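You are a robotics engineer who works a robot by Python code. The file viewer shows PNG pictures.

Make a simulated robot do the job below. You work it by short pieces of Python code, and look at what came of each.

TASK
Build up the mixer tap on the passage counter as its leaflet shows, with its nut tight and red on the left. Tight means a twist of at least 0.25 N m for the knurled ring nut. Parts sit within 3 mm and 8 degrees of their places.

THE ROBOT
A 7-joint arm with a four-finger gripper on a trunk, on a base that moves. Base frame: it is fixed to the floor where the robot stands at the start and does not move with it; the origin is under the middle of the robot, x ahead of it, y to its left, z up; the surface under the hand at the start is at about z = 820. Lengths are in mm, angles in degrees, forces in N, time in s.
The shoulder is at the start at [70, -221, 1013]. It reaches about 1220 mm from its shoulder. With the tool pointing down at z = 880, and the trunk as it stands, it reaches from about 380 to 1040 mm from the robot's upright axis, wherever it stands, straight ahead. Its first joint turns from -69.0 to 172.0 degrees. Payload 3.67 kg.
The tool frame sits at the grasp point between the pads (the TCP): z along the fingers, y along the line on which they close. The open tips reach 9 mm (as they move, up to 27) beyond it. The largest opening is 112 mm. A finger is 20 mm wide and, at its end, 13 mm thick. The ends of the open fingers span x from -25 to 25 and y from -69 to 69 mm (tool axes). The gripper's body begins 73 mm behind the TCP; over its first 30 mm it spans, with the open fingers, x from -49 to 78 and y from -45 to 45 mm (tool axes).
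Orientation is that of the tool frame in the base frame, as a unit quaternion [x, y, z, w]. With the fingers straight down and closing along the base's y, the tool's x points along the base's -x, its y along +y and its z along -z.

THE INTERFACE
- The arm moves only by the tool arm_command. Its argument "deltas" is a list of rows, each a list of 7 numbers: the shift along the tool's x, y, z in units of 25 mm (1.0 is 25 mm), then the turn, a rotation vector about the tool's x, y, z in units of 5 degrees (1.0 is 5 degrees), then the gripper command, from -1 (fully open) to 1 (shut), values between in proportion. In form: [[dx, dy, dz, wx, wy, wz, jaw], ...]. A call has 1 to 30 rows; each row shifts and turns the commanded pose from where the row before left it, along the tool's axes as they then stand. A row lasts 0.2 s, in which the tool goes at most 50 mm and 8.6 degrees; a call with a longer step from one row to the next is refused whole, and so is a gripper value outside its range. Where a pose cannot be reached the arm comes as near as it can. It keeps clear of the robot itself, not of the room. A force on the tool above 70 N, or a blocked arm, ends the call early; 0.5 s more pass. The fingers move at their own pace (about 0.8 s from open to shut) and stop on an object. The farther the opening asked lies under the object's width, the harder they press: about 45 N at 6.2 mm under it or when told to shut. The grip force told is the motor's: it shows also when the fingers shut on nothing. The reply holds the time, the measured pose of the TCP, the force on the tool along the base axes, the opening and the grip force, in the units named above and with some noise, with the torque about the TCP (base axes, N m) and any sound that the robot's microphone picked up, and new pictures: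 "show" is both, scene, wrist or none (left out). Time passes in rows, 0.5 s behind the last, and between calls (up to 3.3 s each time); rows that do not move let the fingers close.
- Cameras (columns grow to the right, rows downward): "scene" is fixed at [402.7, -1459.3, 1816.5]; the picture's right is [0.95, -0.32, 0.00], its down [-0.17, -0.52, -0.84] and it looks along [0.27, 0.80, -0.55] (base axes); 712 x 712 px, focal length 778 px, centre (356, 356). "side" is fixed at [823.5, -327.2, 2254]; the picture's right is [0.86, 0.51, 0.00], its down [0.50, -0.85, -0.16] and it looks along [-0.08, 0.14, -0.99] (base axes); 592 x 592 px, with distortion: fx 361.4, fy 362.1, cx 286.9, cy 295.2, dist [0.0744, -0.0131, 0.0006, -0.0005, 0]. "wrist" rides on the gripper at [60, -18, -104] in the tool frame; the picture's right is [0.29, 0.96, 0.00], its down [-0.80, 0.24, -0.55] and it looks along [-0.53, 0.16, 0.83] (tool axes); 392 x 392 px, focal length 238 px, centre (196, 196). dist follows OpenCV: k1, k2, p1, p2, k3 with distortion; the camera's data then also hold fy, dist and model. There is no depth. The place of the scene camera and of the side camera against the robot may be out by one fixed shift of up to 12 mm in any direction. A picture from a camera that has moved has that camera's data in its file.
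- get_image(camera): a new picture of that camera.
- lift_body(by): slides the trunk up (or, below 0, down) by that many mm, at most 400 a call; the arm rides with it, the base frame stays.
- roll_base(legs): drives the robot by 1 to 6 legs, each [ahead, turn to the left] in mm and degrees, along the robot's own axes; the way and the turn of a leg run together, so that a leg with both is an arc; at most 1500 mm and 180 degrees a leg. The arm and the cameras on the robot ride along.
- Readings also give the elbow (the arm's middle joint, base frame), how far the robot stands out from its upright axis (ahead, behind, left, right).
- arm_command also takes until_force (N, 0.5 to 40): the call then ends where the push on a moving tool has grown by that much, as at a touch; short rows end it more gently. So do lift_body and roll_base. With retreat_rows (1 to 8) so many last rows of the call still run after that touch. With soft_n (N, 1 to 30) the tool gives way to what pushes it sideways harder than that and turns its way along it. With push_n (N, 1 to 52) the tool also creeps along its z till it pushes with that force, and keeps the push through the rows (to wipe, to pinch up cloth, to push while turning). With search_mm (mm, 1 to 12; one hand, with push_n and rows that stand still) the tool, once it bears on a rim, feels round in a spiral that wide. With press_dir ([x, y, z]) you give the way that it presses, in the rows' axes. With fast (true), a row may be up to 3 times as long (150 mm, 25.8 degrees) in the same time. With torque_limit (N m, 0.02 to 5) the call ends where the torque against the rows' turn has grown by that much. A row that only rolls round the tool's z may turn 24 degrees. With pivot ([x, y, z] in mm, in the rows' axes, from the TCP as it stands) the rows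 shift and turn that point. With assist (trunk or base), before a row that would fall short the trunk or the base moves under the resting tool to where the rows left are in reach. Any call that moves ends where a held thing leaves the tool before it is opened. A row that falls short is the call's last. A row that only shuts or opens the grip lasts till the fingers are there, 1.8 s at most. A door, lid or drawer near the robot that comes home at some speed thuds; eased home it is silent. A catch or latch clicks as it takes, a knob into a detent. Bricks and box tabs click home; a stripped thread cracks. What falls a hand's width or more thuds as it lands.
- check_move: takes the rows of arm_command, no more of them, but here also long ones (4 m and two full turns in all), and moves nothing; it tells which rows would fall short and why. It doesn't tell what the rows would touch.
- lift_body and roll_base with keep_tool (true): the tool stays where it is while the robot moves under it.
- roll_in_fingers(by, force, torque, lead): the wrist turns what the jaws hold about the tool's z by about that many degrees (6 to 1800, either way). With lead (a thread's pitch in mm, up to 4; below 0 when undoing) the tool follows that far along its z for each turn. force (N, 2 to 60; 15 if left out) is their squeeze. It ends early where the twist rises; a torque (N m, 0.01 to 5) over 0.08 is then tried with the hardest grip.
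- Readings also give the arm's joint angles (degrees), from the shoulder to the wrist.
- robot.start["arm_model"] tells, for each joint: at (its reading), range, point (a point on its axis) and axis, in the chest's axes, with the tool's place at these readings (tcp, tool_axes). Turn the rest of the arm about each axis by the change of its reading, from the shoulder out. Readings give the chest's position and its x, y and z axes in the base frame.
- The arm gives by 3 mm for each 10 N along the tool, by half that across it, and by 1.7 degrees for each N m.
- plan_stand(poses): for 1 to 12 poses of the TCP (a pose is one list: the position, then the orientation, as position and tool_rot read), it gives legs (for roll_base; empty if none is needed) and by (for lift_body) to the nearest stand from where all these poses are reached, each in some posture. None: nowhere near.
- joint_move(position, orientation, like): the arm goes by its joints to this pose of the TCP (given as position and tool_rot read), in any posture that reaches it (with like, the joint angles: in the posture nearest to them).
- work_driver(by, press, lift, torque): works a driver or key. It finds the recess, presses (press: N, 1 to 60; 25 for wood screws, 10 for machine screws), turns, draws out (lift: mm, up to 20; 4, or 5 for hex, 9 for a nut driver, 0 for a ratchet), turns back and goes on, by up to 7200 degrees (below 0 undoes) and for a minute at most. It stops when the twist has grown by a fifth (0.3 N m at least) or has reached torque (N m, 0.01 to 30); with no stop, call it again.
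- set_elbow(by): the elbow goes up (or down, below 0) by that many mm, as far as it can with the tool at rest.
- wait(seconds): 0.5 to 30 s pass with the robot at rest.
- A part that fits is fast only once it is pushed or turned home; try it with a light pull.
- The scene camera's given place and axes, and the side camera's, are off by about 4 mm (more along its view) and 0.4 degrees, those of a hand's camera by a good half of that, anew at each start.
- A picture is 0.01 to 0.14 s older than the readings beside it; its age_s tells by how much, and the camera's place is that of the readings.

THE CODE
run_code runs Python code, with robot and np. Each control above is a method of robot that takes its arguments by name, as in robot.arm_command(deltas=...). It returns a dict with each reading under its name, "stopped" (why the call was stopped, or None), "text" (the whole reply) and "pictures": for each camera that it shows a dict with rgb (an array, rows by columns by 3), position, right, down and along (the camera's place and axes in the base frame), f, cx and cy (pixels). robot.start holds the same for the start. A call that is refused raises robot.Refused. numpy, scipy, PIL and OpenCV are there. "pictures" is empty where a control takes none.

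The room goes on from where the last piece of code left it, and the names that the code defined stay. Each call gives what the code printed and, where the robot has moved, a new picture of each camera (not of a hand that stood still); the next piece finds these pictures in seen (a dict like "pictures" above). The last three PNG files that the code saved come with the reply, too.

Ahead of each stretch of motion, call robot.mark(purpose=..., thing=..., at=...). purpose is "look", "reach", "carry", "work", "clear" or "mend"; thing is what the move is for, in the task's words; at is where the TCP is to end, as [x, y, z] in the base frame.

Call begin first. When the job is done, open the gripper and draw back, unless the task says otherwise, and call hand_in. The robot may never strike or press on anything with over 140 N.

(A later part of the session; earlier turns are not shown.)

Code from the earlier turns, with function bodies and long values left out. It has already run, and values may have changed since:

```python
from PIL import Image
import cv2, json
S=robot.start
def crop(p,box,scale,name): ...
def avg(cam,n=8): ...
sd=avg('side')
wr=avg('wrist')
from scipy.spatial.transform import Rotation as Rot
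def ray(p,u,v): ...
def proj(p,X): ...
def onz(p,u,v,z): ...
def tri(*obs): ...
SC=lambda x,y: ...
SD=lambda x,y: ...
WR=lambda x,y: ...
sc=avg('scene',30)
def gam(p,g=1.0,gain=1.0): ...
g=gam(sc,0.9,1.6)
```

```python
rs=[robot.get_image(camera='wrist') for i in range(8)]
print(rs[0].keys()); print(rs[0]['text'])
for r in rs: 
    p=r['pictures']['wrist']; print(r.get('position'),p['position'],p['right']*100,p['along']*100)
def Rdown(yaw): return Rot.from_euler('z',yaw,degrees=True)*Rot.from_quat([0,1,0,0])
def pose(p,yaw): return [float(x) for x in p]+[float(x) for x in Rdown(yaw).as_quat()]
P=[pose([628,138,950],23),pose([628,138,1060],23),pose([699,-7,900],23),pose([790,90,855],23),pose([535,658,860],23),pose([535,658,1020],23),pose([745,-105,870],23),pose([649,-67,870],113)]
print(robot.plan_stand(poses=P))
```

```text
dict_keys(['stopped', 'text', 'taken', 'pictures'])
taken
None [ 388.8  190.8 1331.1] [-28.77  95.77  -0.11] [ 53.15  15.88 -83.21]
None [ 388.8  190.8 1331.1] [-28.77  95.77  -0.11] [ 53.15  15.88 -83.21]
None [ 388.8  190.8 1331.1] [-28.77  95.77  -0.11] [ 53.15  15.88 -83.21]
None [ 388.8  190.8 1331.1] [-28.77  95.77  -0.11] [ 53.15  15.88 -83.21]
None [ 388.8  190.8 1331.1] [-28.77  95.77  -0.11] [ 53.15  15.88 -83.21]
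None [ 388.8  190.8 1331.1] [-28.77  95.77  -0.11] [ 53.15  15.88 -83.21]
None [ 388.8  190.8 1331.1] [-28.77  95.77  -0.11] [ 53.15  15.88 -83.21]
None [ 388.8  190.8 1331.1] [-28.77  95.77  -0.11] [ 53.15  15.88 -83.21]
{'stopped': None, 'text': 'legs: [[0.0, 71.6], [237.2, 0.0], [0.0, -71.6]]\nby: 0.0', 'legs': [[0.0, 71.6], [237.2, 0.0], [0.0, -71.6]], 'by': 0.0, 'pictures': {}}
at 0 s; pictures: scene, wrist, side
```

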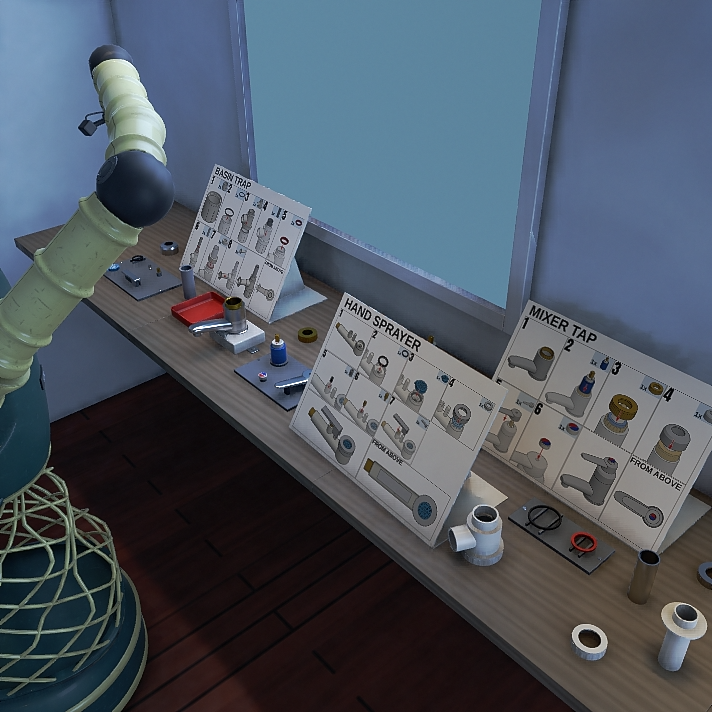

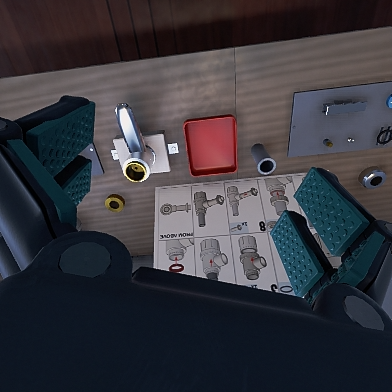

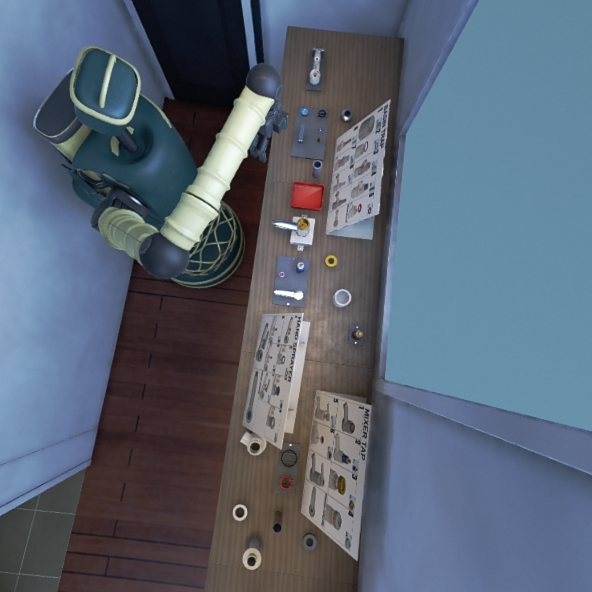

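```python
from scipy.optimize import least_squares
AM=S['arm_model']
def fk(q):
    Rm=np.eye(3); t=np.zeros(3); pts=[]
    for i in range(7):
        p=np.array(AM['point'][i]); a=np.array(AM['axis'][i]); a/=np.linalg.norm(a)
        pts.append(Rm@p+t)
        Ri=Rot.from_rotvec(a*np.radians(q[i]-AM['at'][i])).as_matrix()
        t=t+Rm@(p-Ri@p); Rm=Rm@Ri
    return Rm@np.array(AM['tcp'])+t, Rm@np.array(AM['tool_axes']).T, pts
lo,hi=np.array(AM['range']).T
def ik(p,yaw,head=0,base=(0,0),cz=1013,q0=None):
    Rz=Rot.from_euler('z',head,degrees=True)
    pc=Rz.inv().apply(np.array(p,float)-[base[0],base[1],cz]); Rc=Rz.inv()*Rdown(yaw)
    q0=np.array(AM['at'] if q0 is None else q0,float)
    def f(q):
        x,Rm,_=fk(q); return np.r_[x-pc,300*(Rot.from_matrix(Rm)*Rc.inv()).as_rotvec(),0.01*(q-q0)]
    s=least_squares(f,np.clip(q0,lo+1,hi-1),bounds=(lo,hi))
    el=Rz.apply(fk(s.x)[2][3])+[base[0],base[1],cz]
    return s.x,np.linalg.norm(s.fun[:6]),el
T=dict(body=([628,138,950],23),cart=([699,-7,900],23),nut=([790,90,855],23),dome=([535,658,860],45),domeup=([535,658,1000],45),lever=([745,-105,870],23),cap=([649,-67,870],113))
for head in (0,23,35):
    print(head)
    for k,(p,y) in T.items():
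        q,e,el=ik(p,y,head); print(' ',k,q.round(0),round(e,1),el.round(0))
cur_p=np.array(S['position']); cur_R=Rot.from_quat(S['tool_rot'])
def longrows(wps,p=None,R=None):
    p=cur_p if p is None else p; R=cur_R if R is None else R; rows=[]
    for q,y in wps:
        Rn=Rdown(y); q=np.array(q,float)
        rows.append(list(R.inv().apply(q-p)/25)+list((R.inv()*Rn).as_rotvec(degrees=True)/5)+[-1]); p,R=q,Rn
    return [[float(x) for x in r] for r in rows]
print(robot.check_move(deltas=longrows([([628,138,1020],23),([535,658,1000],45),([535,658,860],45)]))['text'])
```

```text
0
  body [ 113.   16.   82.  103.  112.   84. -120.] 0.0 [ 539. -334. 1210.]
  cart [ 110.   30.   77.  104.  106.   83. -132.] 0.0 [ 513. -448. 1169.]
  nut [ 106.   16.   74.   85.  107.   81. -137.] 0.0 [ 563. -329. 1144.]
  dome [  98.  -23.   90.   71.   96.   75. -131.] 130.0 [ 530.   16. 1074.]
  domeup [ 114.  -23.   90.   68.  113.   75. -134.] 131.2 [ 496.   16. 1199.]
  lever [ 109.   37.   74.  102.  104.   83. -142.] 0.0 [ 486. -507. 1145.]
  cap [ 154.  -19.    5.  114.   24.  -40. -119.] 0.0 [ 316.  -49. 1439.]
23
  body [ 116.   44.   77.  116.  109.   87. -110.] 0.0 [ 615. -343. 1182.]
  cart [ 115.   60.   73.  117.  103.   89. -125.] 0.0 [ 567. -470. 1125.]
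  nut [ 110.   46.   70.  101.  102.   82. -129.] 0.0 [ 624. -359. 1132.]
  dome [ 105.  -17.   75.   55.  113.   83. -133.] 0.0 [ 515.  179. 1127.]
  domeup [ 112.  -18.   80.   49.  117.   92. -137.] 0.0 [ 488.  180. 1189.]
  lever [ 114.   69.   71.  114.   99.   89. -136.] 0.0 [ 524. -533. 1090.]
  cap [  74.   57.  121.  135.   95.  115. -172.] 157.6 [ 592. -445.  946.]
35
  body [ 118.   59.   76.  122.  108.   92. -107.] 0.0 [ 646. -342. 1146.]
  cart [ 116.   77.   74.  123.  100.   95. -123.] 0.0 [ 583. -472. 1070.]
  nut [ 113.   64.   69.  107.   99.   86. -126.] 0.0 [ 645. -368. 1102.]
  dome [ 105.   -1.   74.   67.  110.   82. -126.] 0.0 [ 574.  182. 1139.]
  domeup [ 112.   -2.   79.   61.  115.   91. -129.] 0.0 [ 552.  177. 1201.]
  lever [ 114.   87.   75.  120.   95.   97. -135.] 0.0 [ 530. -531. 1029.]
  cap [  61.   72.  136.  140.   97.  115. -172.] 152.0 [ 607. -438.  947.]
would fall short: row 2, 3 (row 2: the arm would meet the robot's body; short by 185.0 mm and 8.0 degrees; no clear posture reaches the last pose from here; with assist the robot looks for a place from which the rows are in reach)
at 0 s; pictures: scene, wrist, side
```

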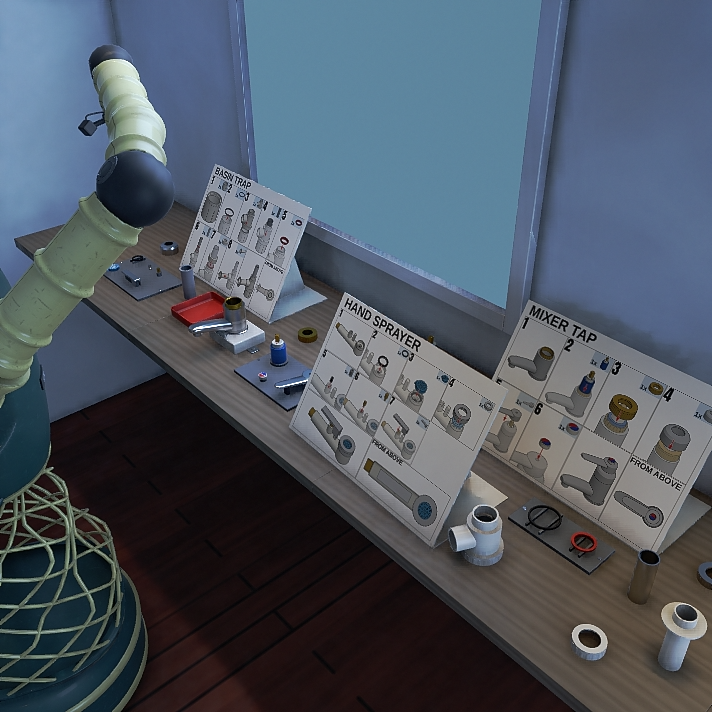

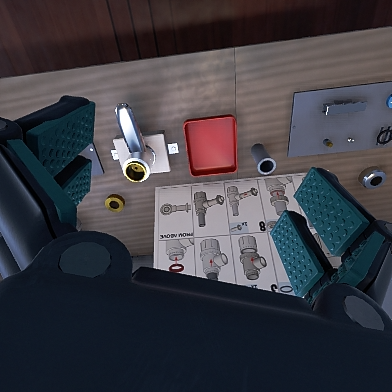

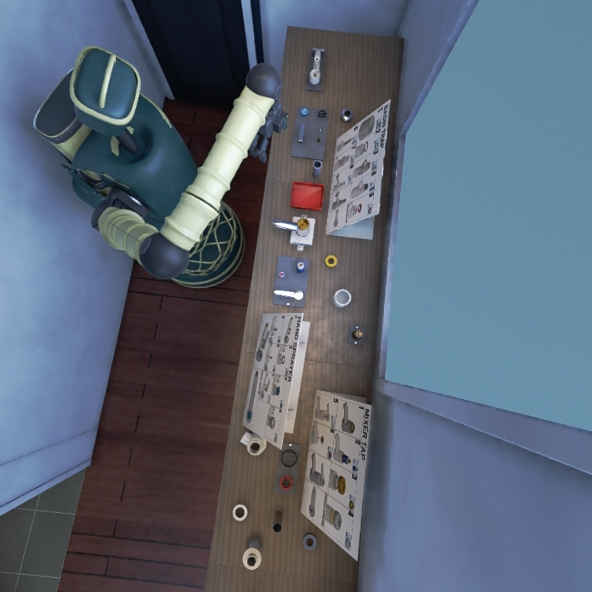

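```python
LOG=[]; last=S
cmd_p=np.array([449.5,208.5,1228.0]); cmd_R=Rdown(0); jaw=-1.0
def J(gap): return float(np.clip(1-gap/56,-1,1))
def yaw_of(R):
    x=R.apply([-1,0,0]); return np.degrees(np.arctan2(x[1],x[0]))
def rep(r,full=False):
    global last
    last=r; LOG.append(r)
    R=Rot.from_quat(r['tool_rot'])
    if full: print(r['text'])
    print('t',r['time'],'pos',r['position'],'cmd',cmd_p.round(1),'yaw %.1f'%yaw_of(R),'z-axis',R.apply([0,0,1])[:2]*57.3,'F',r['contact_force'],'T',r['torque'],'gap',r['finger_gap'],'grip',r['grip_force'],'stopped',r['stopped'],'q',r['joint angles'],'elbow',r['elbow'],{k:v for k,v in r.items() if k not in S})
def path_rows(wps,gap=None,v=35,w=7,hold=0,blend=25):
    # wps: list of (pos, yaw or Rot); smooth, eased path from the commanded pose
    Ps=[cmd_p]+[np.array(a,float) for a,b in wps]; Rs=[cmd_R]+[b if isinstance(b,Rot) else Rdown(b) for a,b in wps]
    cost=[max(np.linalg.norm(Ps[i+1]-Ps[i])/v,np.degrees((Rs[i].inv()*Rs[i+1]).magnitude())/w,1e-6) for i in range(len(wps))]
    cs=np.r_[0,np.cumsum(cost)]; tot=cs[-1]
    n=max(1,int(np.ceil(tot+ (1.5 if tot>1 else 0.5))))
    wgt=np.minimum(1,np.minimum(np.arange(1,n+1),np.arange(n,0,-1))/2.4); s=np.cumsum(wgt)/wgt.sum()*tot
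    from scipy.spatial.transform import Slerp
    sl=Slerp(cs,Rot.concatenate(Rs)); Pa=np.array(Ps)
    def at(x):
        b=min(blend/v,x,tot-x); xs=x+np.linspace(-b,b,9)
        return np.array([np.interp(xs,cs,Pa[:,k]).mean() for k in range(3)])
    j1=jaw if gap is None else J(gap); rows=[]; p,R=cmd_p,cmd_R
    for i,x in enumerate(s):
        x=min(x,tot); q=at(x); Rn=sl(x)
        rows.append([float(t) for t in list(R.inv().apply(q-p)/25)+list((R.inv()*Rn).as_rotvec(degrees=True)/5)+[j1]]); p,R=q,Rn
    rows+=[[0,0,0,0,0,0,j1]]*hold
    return rows,p,R,j1
def go(wps,gap=None,v=35,w=7,hold=0,blend=25,check=True,**kw):
    global cmd_p,cmd_R,jaw
    rows,p,R,j1=path_rows(wps,gap,v,w,hold,blend)
    if check:
        c=robot.check_move(deltas=rows)['text']
        if 'would fall short: row' in c: print('NOT MOVED',c); return None
    r=robot.arm_command(deltas=rows,**kw)
    cmd_p,cmd_R,jaw=p,R,j1
    if r['stopped']: cmd_p=np.array(r['position'],float)
    rep(r); return r
def snap(n=10): 
    p=avg('wrist',n); p['tcp']=np.array(last['position']); p['R']=Rot.from_quat(last['tool_rot']); p['cmd']=cmd_p.copy(); p['cmdR']=cmd_R; p['gap']=last['finger_gap']; return p
robot.mark(purpose='reach',thing='blue cartridge, passing over the tap body',at=[676,172,985])
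r=go([([676,172,985],23)],hold=1)
w1=snap()
print(w1['position'],proj(w1,[628,140,930]))
crop(w1,(0,0,392,392),2.5,'a.png')
u,v=proj(w1,[628,140,930])[0].astype(int)
crop(w1,(u-60,max(v-60,0),u+60,max(v-60,0)+120),8,'b.png')
```

```text
t 3.0 pos [676.2, 171.8, 984.7] cmd [676. 172. 985.] yaw 23.0 z-axis [0. 0.] F [-0.2, 0.4, -0.3] T [0.05, -0.01, -0.03] gap 111.9 grip 0.0 stopped None q [112.1, 11.7, 84.5, 91.9, 111.6, 88.7, -124.1] elbow [551.7, -294.9, 1204.3] {"joints allow a turn about the tool's z of": [330.0, -50.0]}
[ 627.7  131.2 1088.7] [[208.06  49.98]]
at 3 s; pictures: scene, wrist, side, a.png, b.png
```

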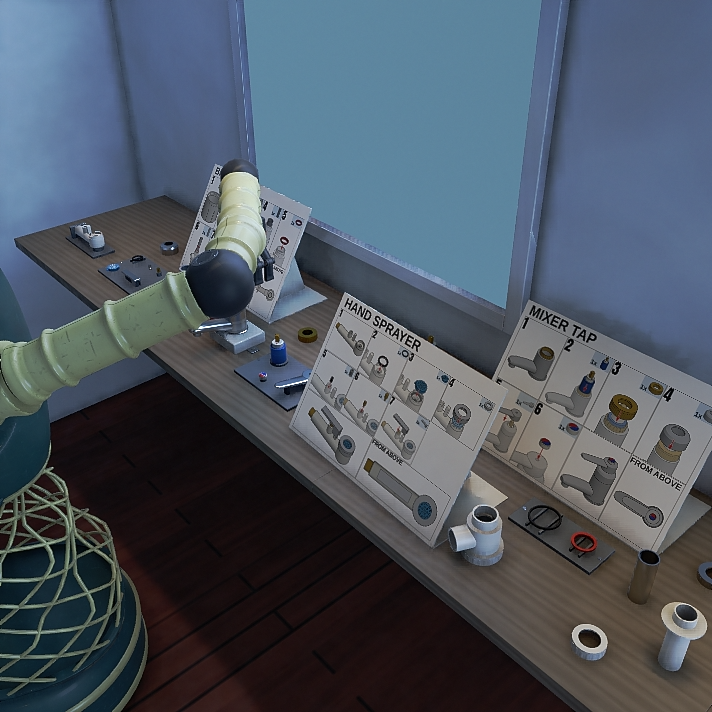

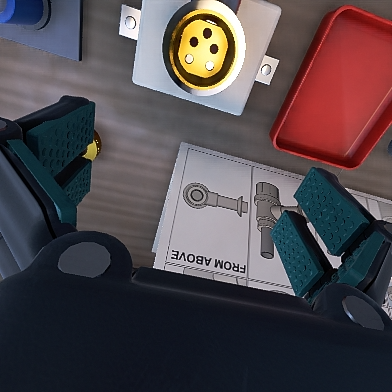

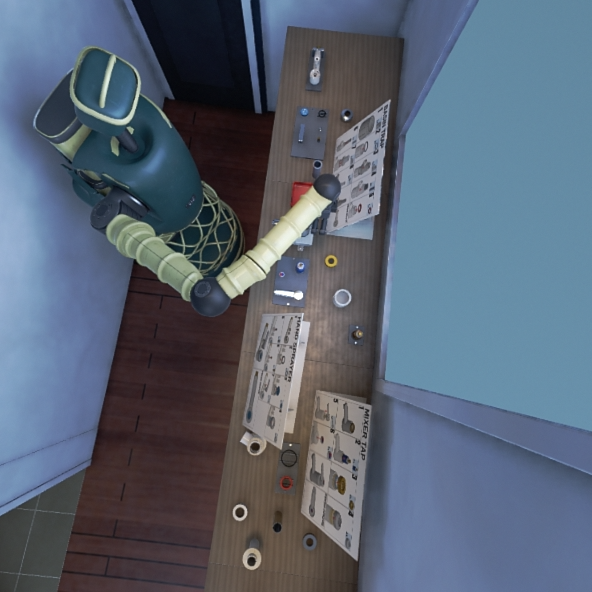

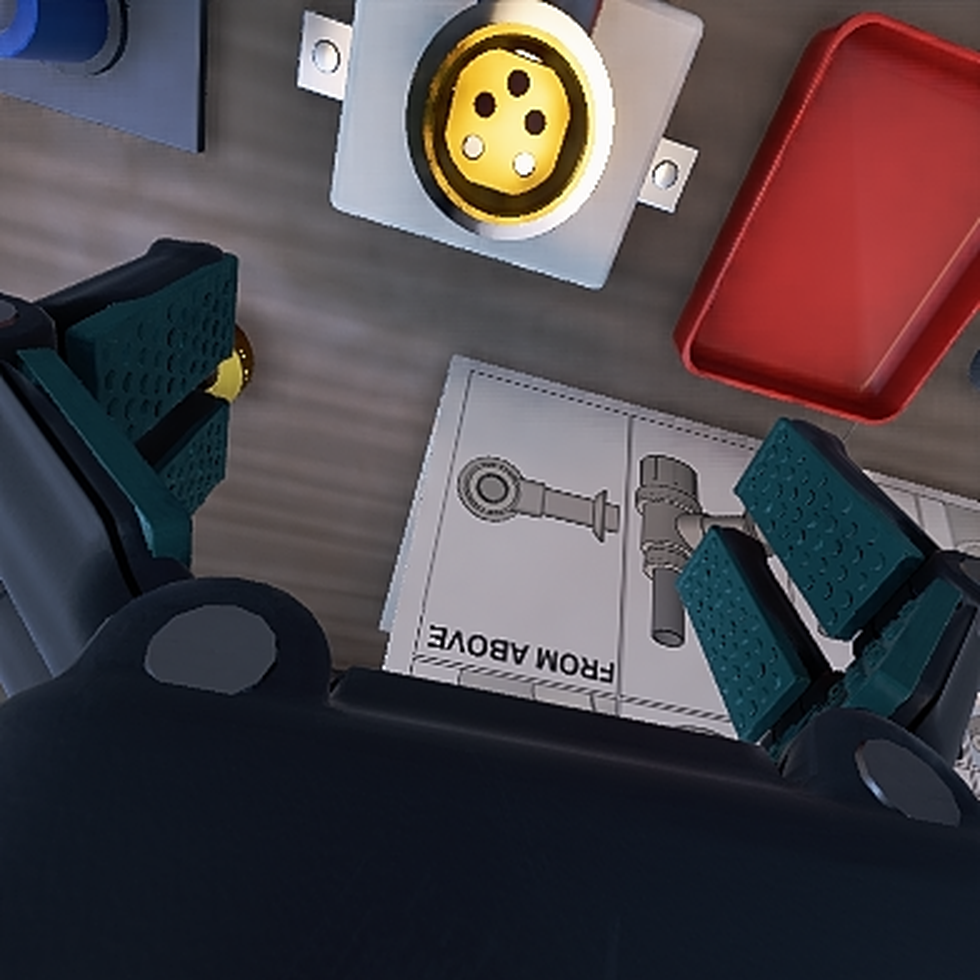

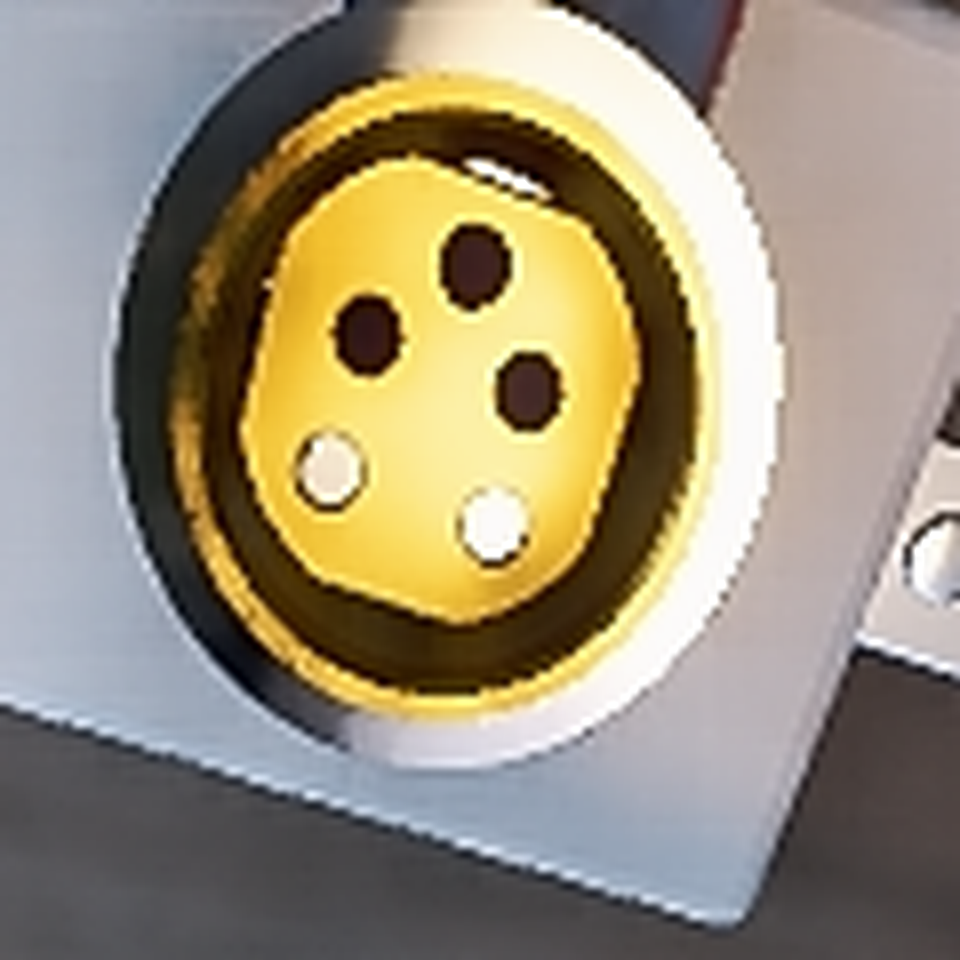

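```python
from PIL import ImageDraw
def ortho(p,c,z,half=30,res=14,yaw=23.4,name=None,circles=(),g=1.0,gain=1.0):
    # view from above: picture right = counter's inward direction u, up = left v
    n=int(2*half*res); a=(np.arange(n)+.5)/res-half
    U=np.array([np.cos(np.radians(yaw)),np.sin(np.radians(yaw)),0]);V=np.array([-U[1],U[0],0])
    X=np.array([c[0],c[1],z])+a[None,:,None]*U-a[:,None,None]*V
    uv=proj(p,X.reshape(-1,3)).reshape(n,n,2).astype(np.float32)-0.5
    im=Image.fromarray(cv2.remap(gam(p,g,gain),uv[...,0],uv[...,1],cv2.INTER_CUBIC))
    d=ImageDraw.Draw(im); m=n/2
    d.line([m-8,m,m+8,m],fill=(0,255,0)); d.line([m,m-8,m,m+8],fill=(0,255,0))
    for r_ in circles: d.ellipse([m-r_*res,m-r_*res,m+r_*res,m+r_*res],outline=(0,255,0))
    if name: im.save(name)
    return im
W1=lambda x,y:(w1,148+x/8,y/8)
print('bore',tri(W1(447,400),WR(447,660)))
print('block corner',tri(W1(735,928),WR(722,655)))
print('screw',tri((w1,665/2.5,173/2.5),WR(747,468)))
print('leaflet corner',tri((w1,454/2.5,355/2.5),WR(604,778)))
for xy in [(330,470),(494,527),(367,335),(529,391),(476,266)]: print(onz(*W1(*xy),888))
ortho(w1,(626,136),928,name='a.png',circles=(18,20,25))
robot.mark(purpose='reach',thing='blue cartridge',at=[699,-8,960])
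r=go([([695,15,985],23),([699,-8,960],23)],gap=56,hold=1)
w2=snap()
u,v=proj(w2,[699,-8,890])[0].astype(int)
crop(w2,(u-60,v-60,u+60,v+60),8,'b.png')
ortho(w2,(699,-8),895,name='c.png',circles=(13,))
```

```text
bore (array([630.09, 140.17, 923.19]), [array([1.6, 2.9]), array([-0.8, -0.5])])
block corner (array([650.78, 206.87, 847.06]), [array([0.3, 1.1]), array([-0.3, -0.4])])
screw (array([604.17, 201.19, 823.12]), [array([0.1, 0.5]), array([-0.1, -0.1])])
leaflet corner (array([716.92, 182.8 , 823.08]), [array([0.1, 0.5]), array([-0.1, -0.2])])
[640.97 135.34 888.  ]
[634.87 149.93 888.  ]
[630.8  131.39 888.  ]
[624.82 145.24 888.  ]
[620.87 135.5  888.  ]
t 4.9 pos [700.2, -6.9, 958.8] cmd [699.  -8. 960.] yaw 23.0 z-axis [ 0.02 -0.11] F [0.1, -0.5, 0.9] T [-0.02, 0.01, -0.04] gap 56.4 grip 0.0 stopped None q [111.4, 29.8, 81.8, 102.2, 108.5, 88.9, -132.2] elbow [507.9, -448.8, 1179.5] {"joints allow a turn about the tool's z of": [340.0, -40.0]}
at 5 s; pictures: scene, wrist, side, a.png, b.png, c.png
```

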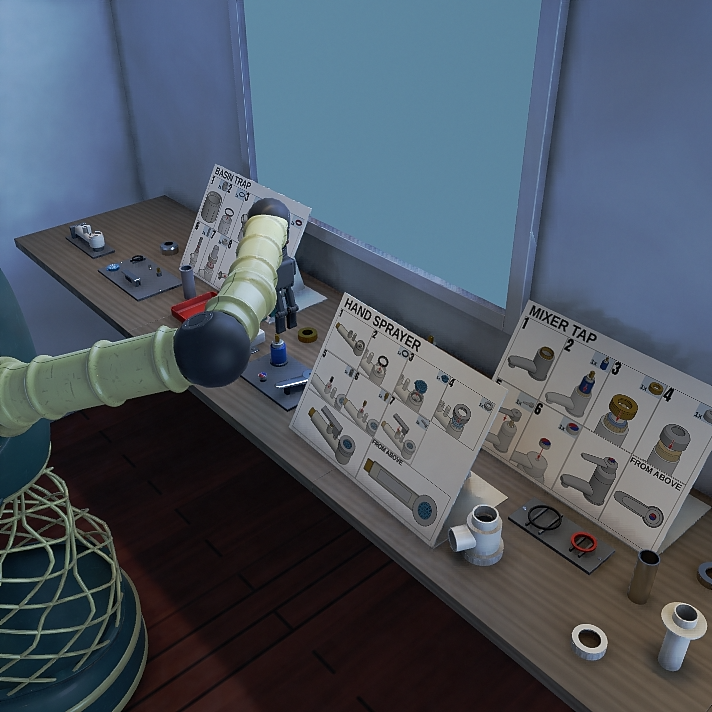

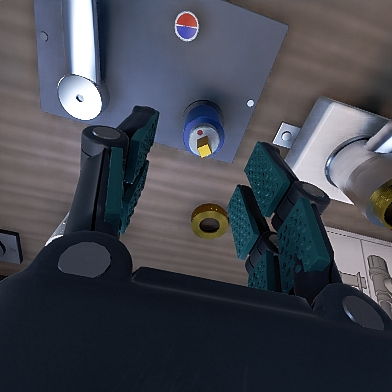

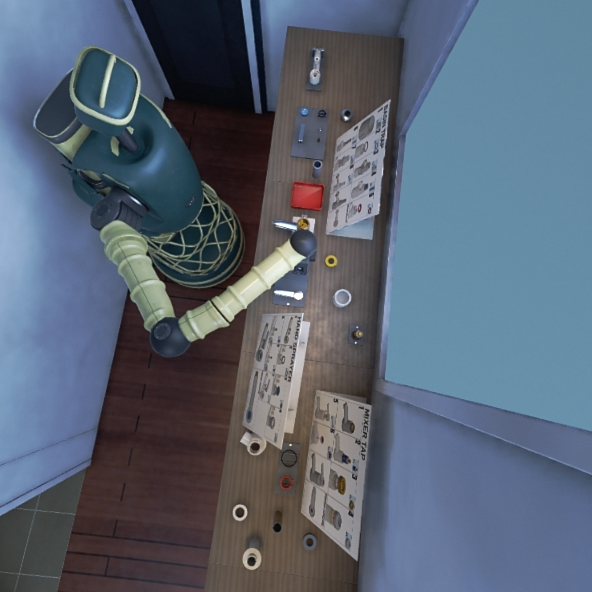

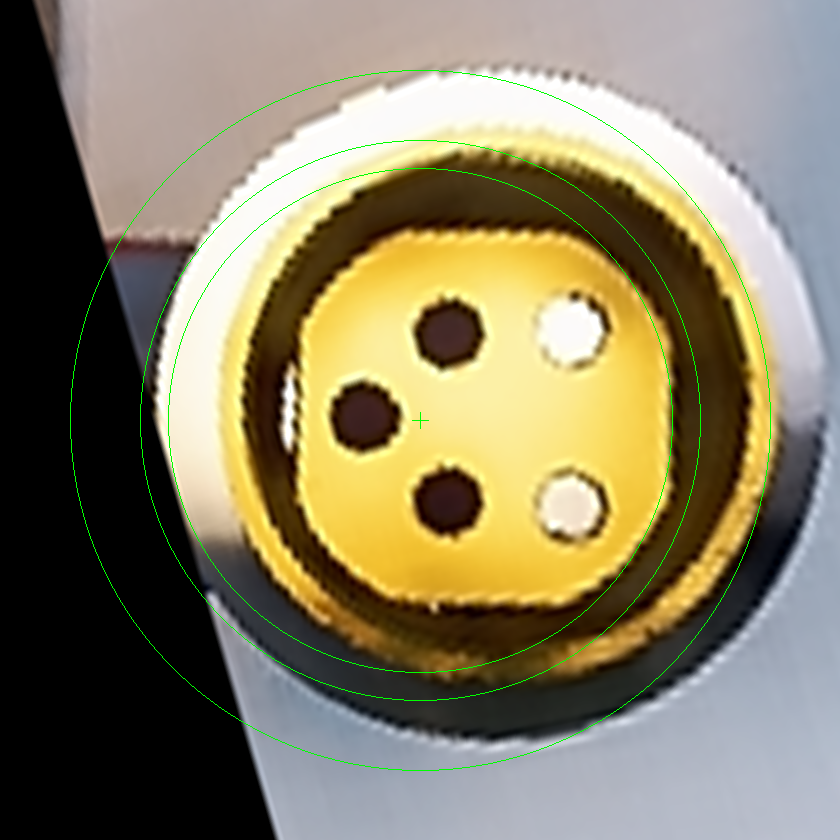

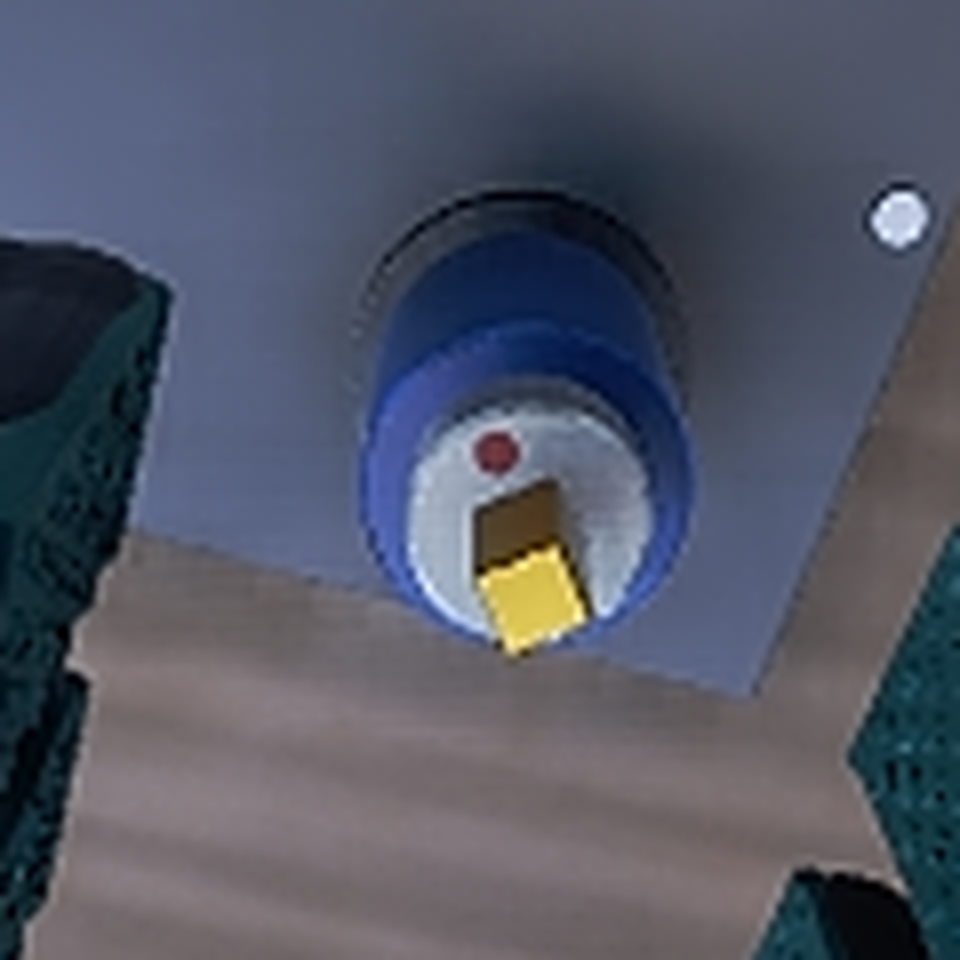

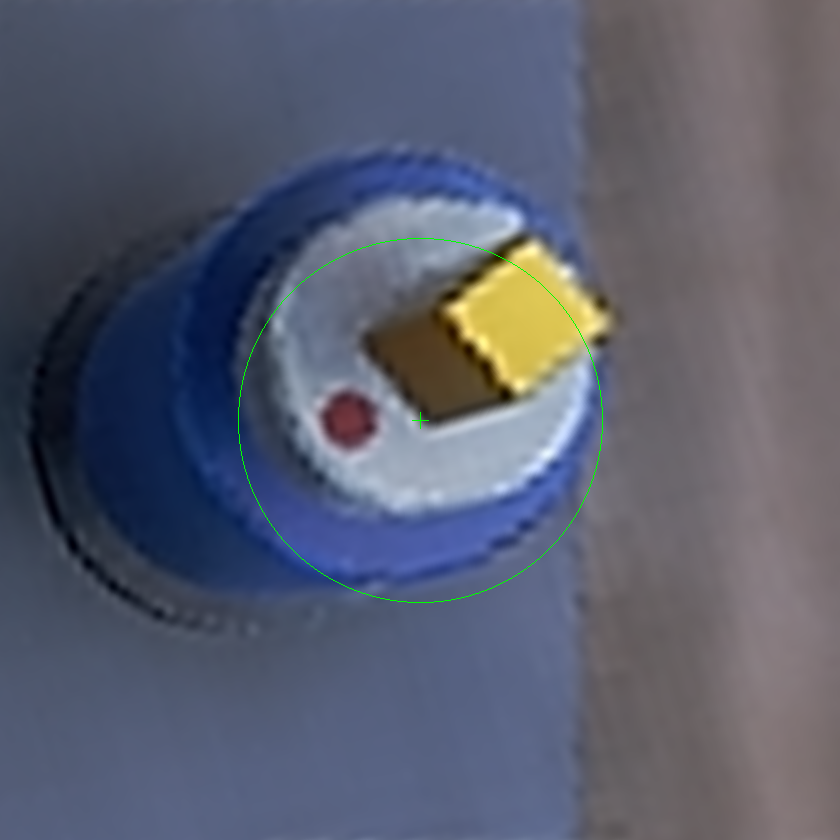

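```python
for w in (w1,w2):
    print(w['R'].inv().apply(w['position']-w['tcp']), w['cmdR'].inv().apply(w['position']-w['cmd']), w['R'].inv().apply(w['right'])*100,w['R'].inv().apply(w['down'])*100,w['R'].inv().apply(w['along'])*100)
def gridcrop(p,box,scale,name,step=10,g=1.0,gain=1.0,marks=()):
    im=Image.fromarray(gam(p,g,gain)).crop(box); im=im.resize((im.width*scale,im.height*scale),Image.BICUBIC); d=ImageDraw.Draw(im)
    for x in range(-(-box[0]//step)*step,box[2],step):
        d.text(((x-box[0])*scale+2,0),str(x),fill=(255,255,0))
        for y in range(-(-box[1]//step)*step,box[3],step):
            X,Y=(x-box[0])*scale,(y-box[1])*scale; d.line([X-2,Y,X+2,Y],fill=(255,255,0)); d.line([X,Y-2,X,Y+2],fill=(255,255,0))
    for y in range(-(-box[1]//step)*step,box[3],step): d.text((0,(y-box[1])*scale+2),str(y),fill=(255,255,0))
    for m in marks:
        X,Y=(m[0]-box[0])*scale,(m[1]-box[1])*scale; d.ellipse([X-1.5,Y-1.5,X+1.5,Y+1.5],fill=(255,0,0))
    if name: im.save(name)
    return im
def tproj(w,pts): return proj(w,w['tcp']+w['R'].apply(pts))
m=tproj(w1,[[x,y,9] for x in (25,5,-5,-25) for y in (-56,56)])
a=gridcrop(w1,(50,90,110,210),8,None,g=.6,marks=m); b=gridcrop(w1,(260,150,330,270),8,None,g=.6,marks=m)
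def hcat(ims,name):
    o=Image.new('RGB',(sum(i.width for i in ims),max(i.height for i in ims))); x=0
    for i in ims: o.paste(i,(x,0)); x+=i.width
    o.save(name)
hcat([a,b],'a.png')
m=tproj(w2,[[x,y,25] for x in (25,5,-5,-25) for y in (-28.2,28.2)])
gridcrop(w2,(120,90,300,245),7,'b.png',g=.6,marks=m)
gridcrop(w2,(0,0,392,260),3,'c.png',step=20)
```

```text
[  60.49  -18.47 -104.  ] [  60.4   -18.68 -103.7 ] [28.56 95.83  0.16] [-79.8   23.89 -55.33] [-53.07  15.68  83.3 ]
[  61.14  -19.83 -105.34] [  59.57  -19.04 -104.2 ] [28.84 95.75  0.09] [-79.6   24.03 -55.57] [-53.23  15.94  83.14]
at 5 s; pictures: a.png, b.png, c.png
```

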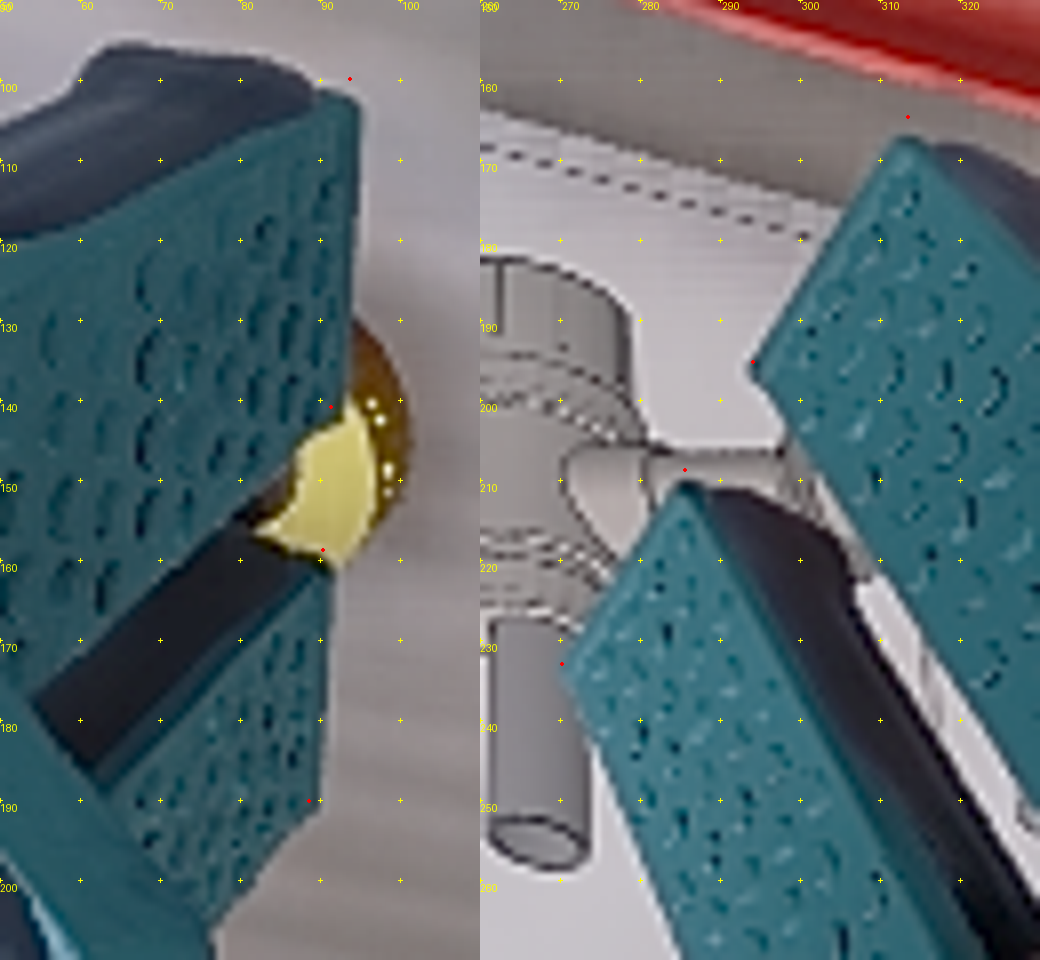

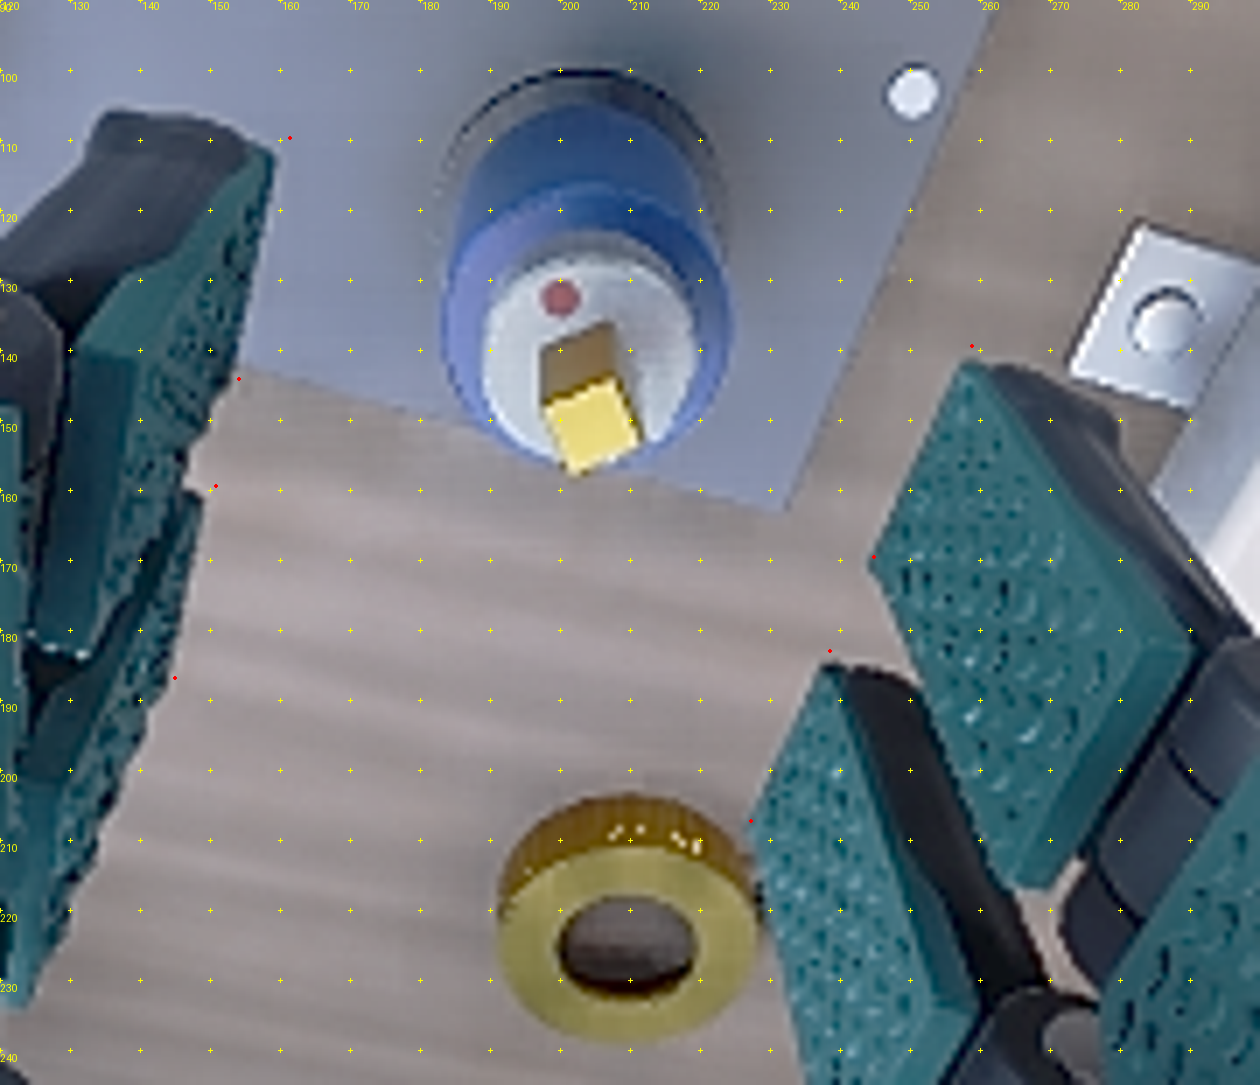

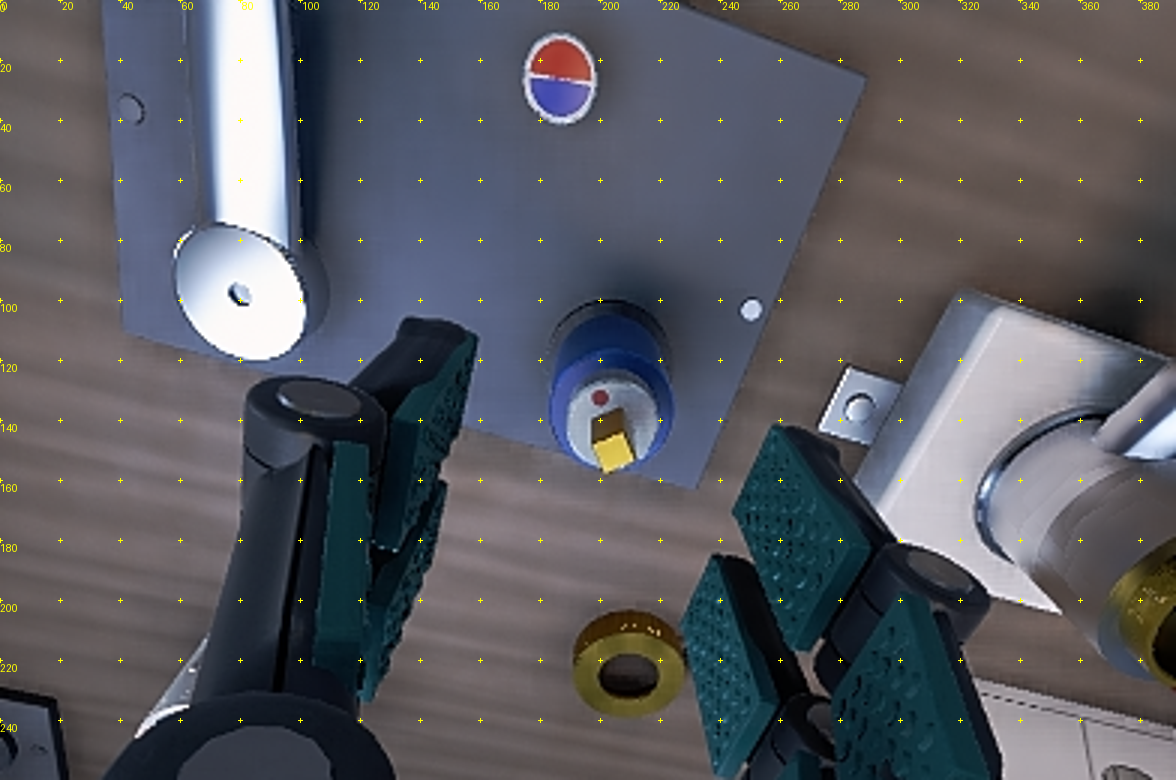

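```python
MC=np.array([60.3,-18.3,-104.0]); 
_r=np.array([.2873,.9578,0]); _a=np.array([-.5313,.1594,.8321]); _r/=np.linalg.norm(_r); _a-=_r*(_a@_r); _a/=np.linalg.norm(_a)
MR=Rot.from_matrix(np.c_[_r,np.cross(_a,_r),_a])
wr['tcp']=np.array(S['position']); wr['R']=Rot.from_quat(S['tool_rot']); wr['cmd']=np.array([449.5,208.5,1228.]); wr['cmdR']=Rdown(0)
def camR(p): return Rot.from_matrix(np.c_[p['right'],p['down'],p['along']])
def toolpose(w,usecmd=True):
    R2=camR(w)*MR.inv()
    R=Rot.concatenate([w['R'],R2]+([w['cmdR']] if usecmd else [])).mean()
    ps=[w['tcp'],w['position']-R.apply(MC)]+([w['cmd']] if usecmd else [])
    return np.mean(ps,0),R
VIEWS=dict(sc=sc,sd=sd,wr=wr,w1=w1,w2=w2)
c14=lambda x,y:(245+x/14,325+y/14)
OBS={
'screwR':dict(w1=(130,22.4),w2=(286.6,136.2),sd=SD(272,468)[1:]),
'screwL':dict(w1=(266,69.2),wr=WR(747,468)[1:]),
'plc1':dict(w1=(79.6,60),w2=(232.3,163),wr=WR(188,668)[1:]),
'plscrew':dict(w2=(250.3,103.2),wr=WR(93,477)[1:],sc=c14(190,487),sd=SD(234,531)[1:]),
'plscrew2':dict(w2=(43.7,36.3),sd=SD(198,804)[1:]),
'plc2':dict(w2=(288.7,25.5),sc=SC(371,600)[1:],sd=SD(143,514)[1:]),
'nut':dict(w2=(209.6,225.2),wr=WR(273,918)[1:],sc=c14(876,104),sd=SD(457,545)[1:]),
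'cap':dict(w2=(186.7,26.3),sc=c14(249,697),sd=SD(161,626)[1:]),
'stem':dict(w2=(204.5,151),sc=c14(450,137)),
'dot':dict(w2=(200,132.5),sc=c14(443,257)),
'lhole':dict(w2=(79.8,98),sc=c14(908,682),sd=SD(263,752)[1:]),
'blk_pp':dict(w1=W1(738,932)[1:],wr=WR(724,657)[1:],sd=SD(361,292)[1:]),
'leafc':dict(w1=(454/2.5,355/2.5),wr=WR(604,778)[1:],sc=SC(545,365)[1:],sd=SD(424,382)[1:]),
'bore':dict(w1=W1(447,418)[1:],wr=WR(447,662)[1:],sc=SC(367,256)[1:],sd=SD(289,322)[1:]),
'dome':dict(sc=(90+551/7,215+200/7),sd=(280+404/6,35+470/6),wr=(270+742/7,70+775/7)),
'pipe':dict(sc=SC(130,90)[1:],sd=(280+226/6,35+775/6),wr=(266,166)),
'tabRc':dict(w1=(297/2.5,89/2.5),w2=(272.4,143.3)),
'tabRc2':dict(w1=(304/2.5,11/2.5),w2=(282.7,121.4),wr=WR(246,480)[1:]),
'tabLc':dict(w1=(675/2.5,212/2.5),wr=WR(793,505)[1:]),
'tabLc2':dict(w1=(698/2.5,149/2.5),wr=WR(779,422)[1:]),
}
def montage(items,name,h=9,s=10,cols=8):
    n=len(items); W=2*h*s; o=Image.new('RGB',(cols*W,-(-n//cols)*W))
    for i,(lab,p,uv) in enumerate(items):
        a=(np.arange(W)+.5)/s-h; X,Y=np.meshgrid(uv[0]+a-.5,uv[1]+a-.5)
        im=Image.fromarray(cv2.remap(p['rgb'],X.astype('f4'),Y.astype('f4'),cv2.INTER_CUBIC)); d=ImageDraw.Draw(im)
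        d.line([W/2-5,W/2,W/2+5,W/2],fill=(0,255,0)); d.line([W/2,W/2-5,W/2,W/2+5],fill=(0,255,0)); d.text((2,2),lab,fill=(255,255,0))
        o.paste(im,(i%cols*W,i//cols*W))
    o.save(name)
montage([(k+' '+v,VIEWS[v],uv) for k,o in OBS.items() for v,uv in o.items()],'a.png')
```

```text
at 5 s; pictures: a.png
```

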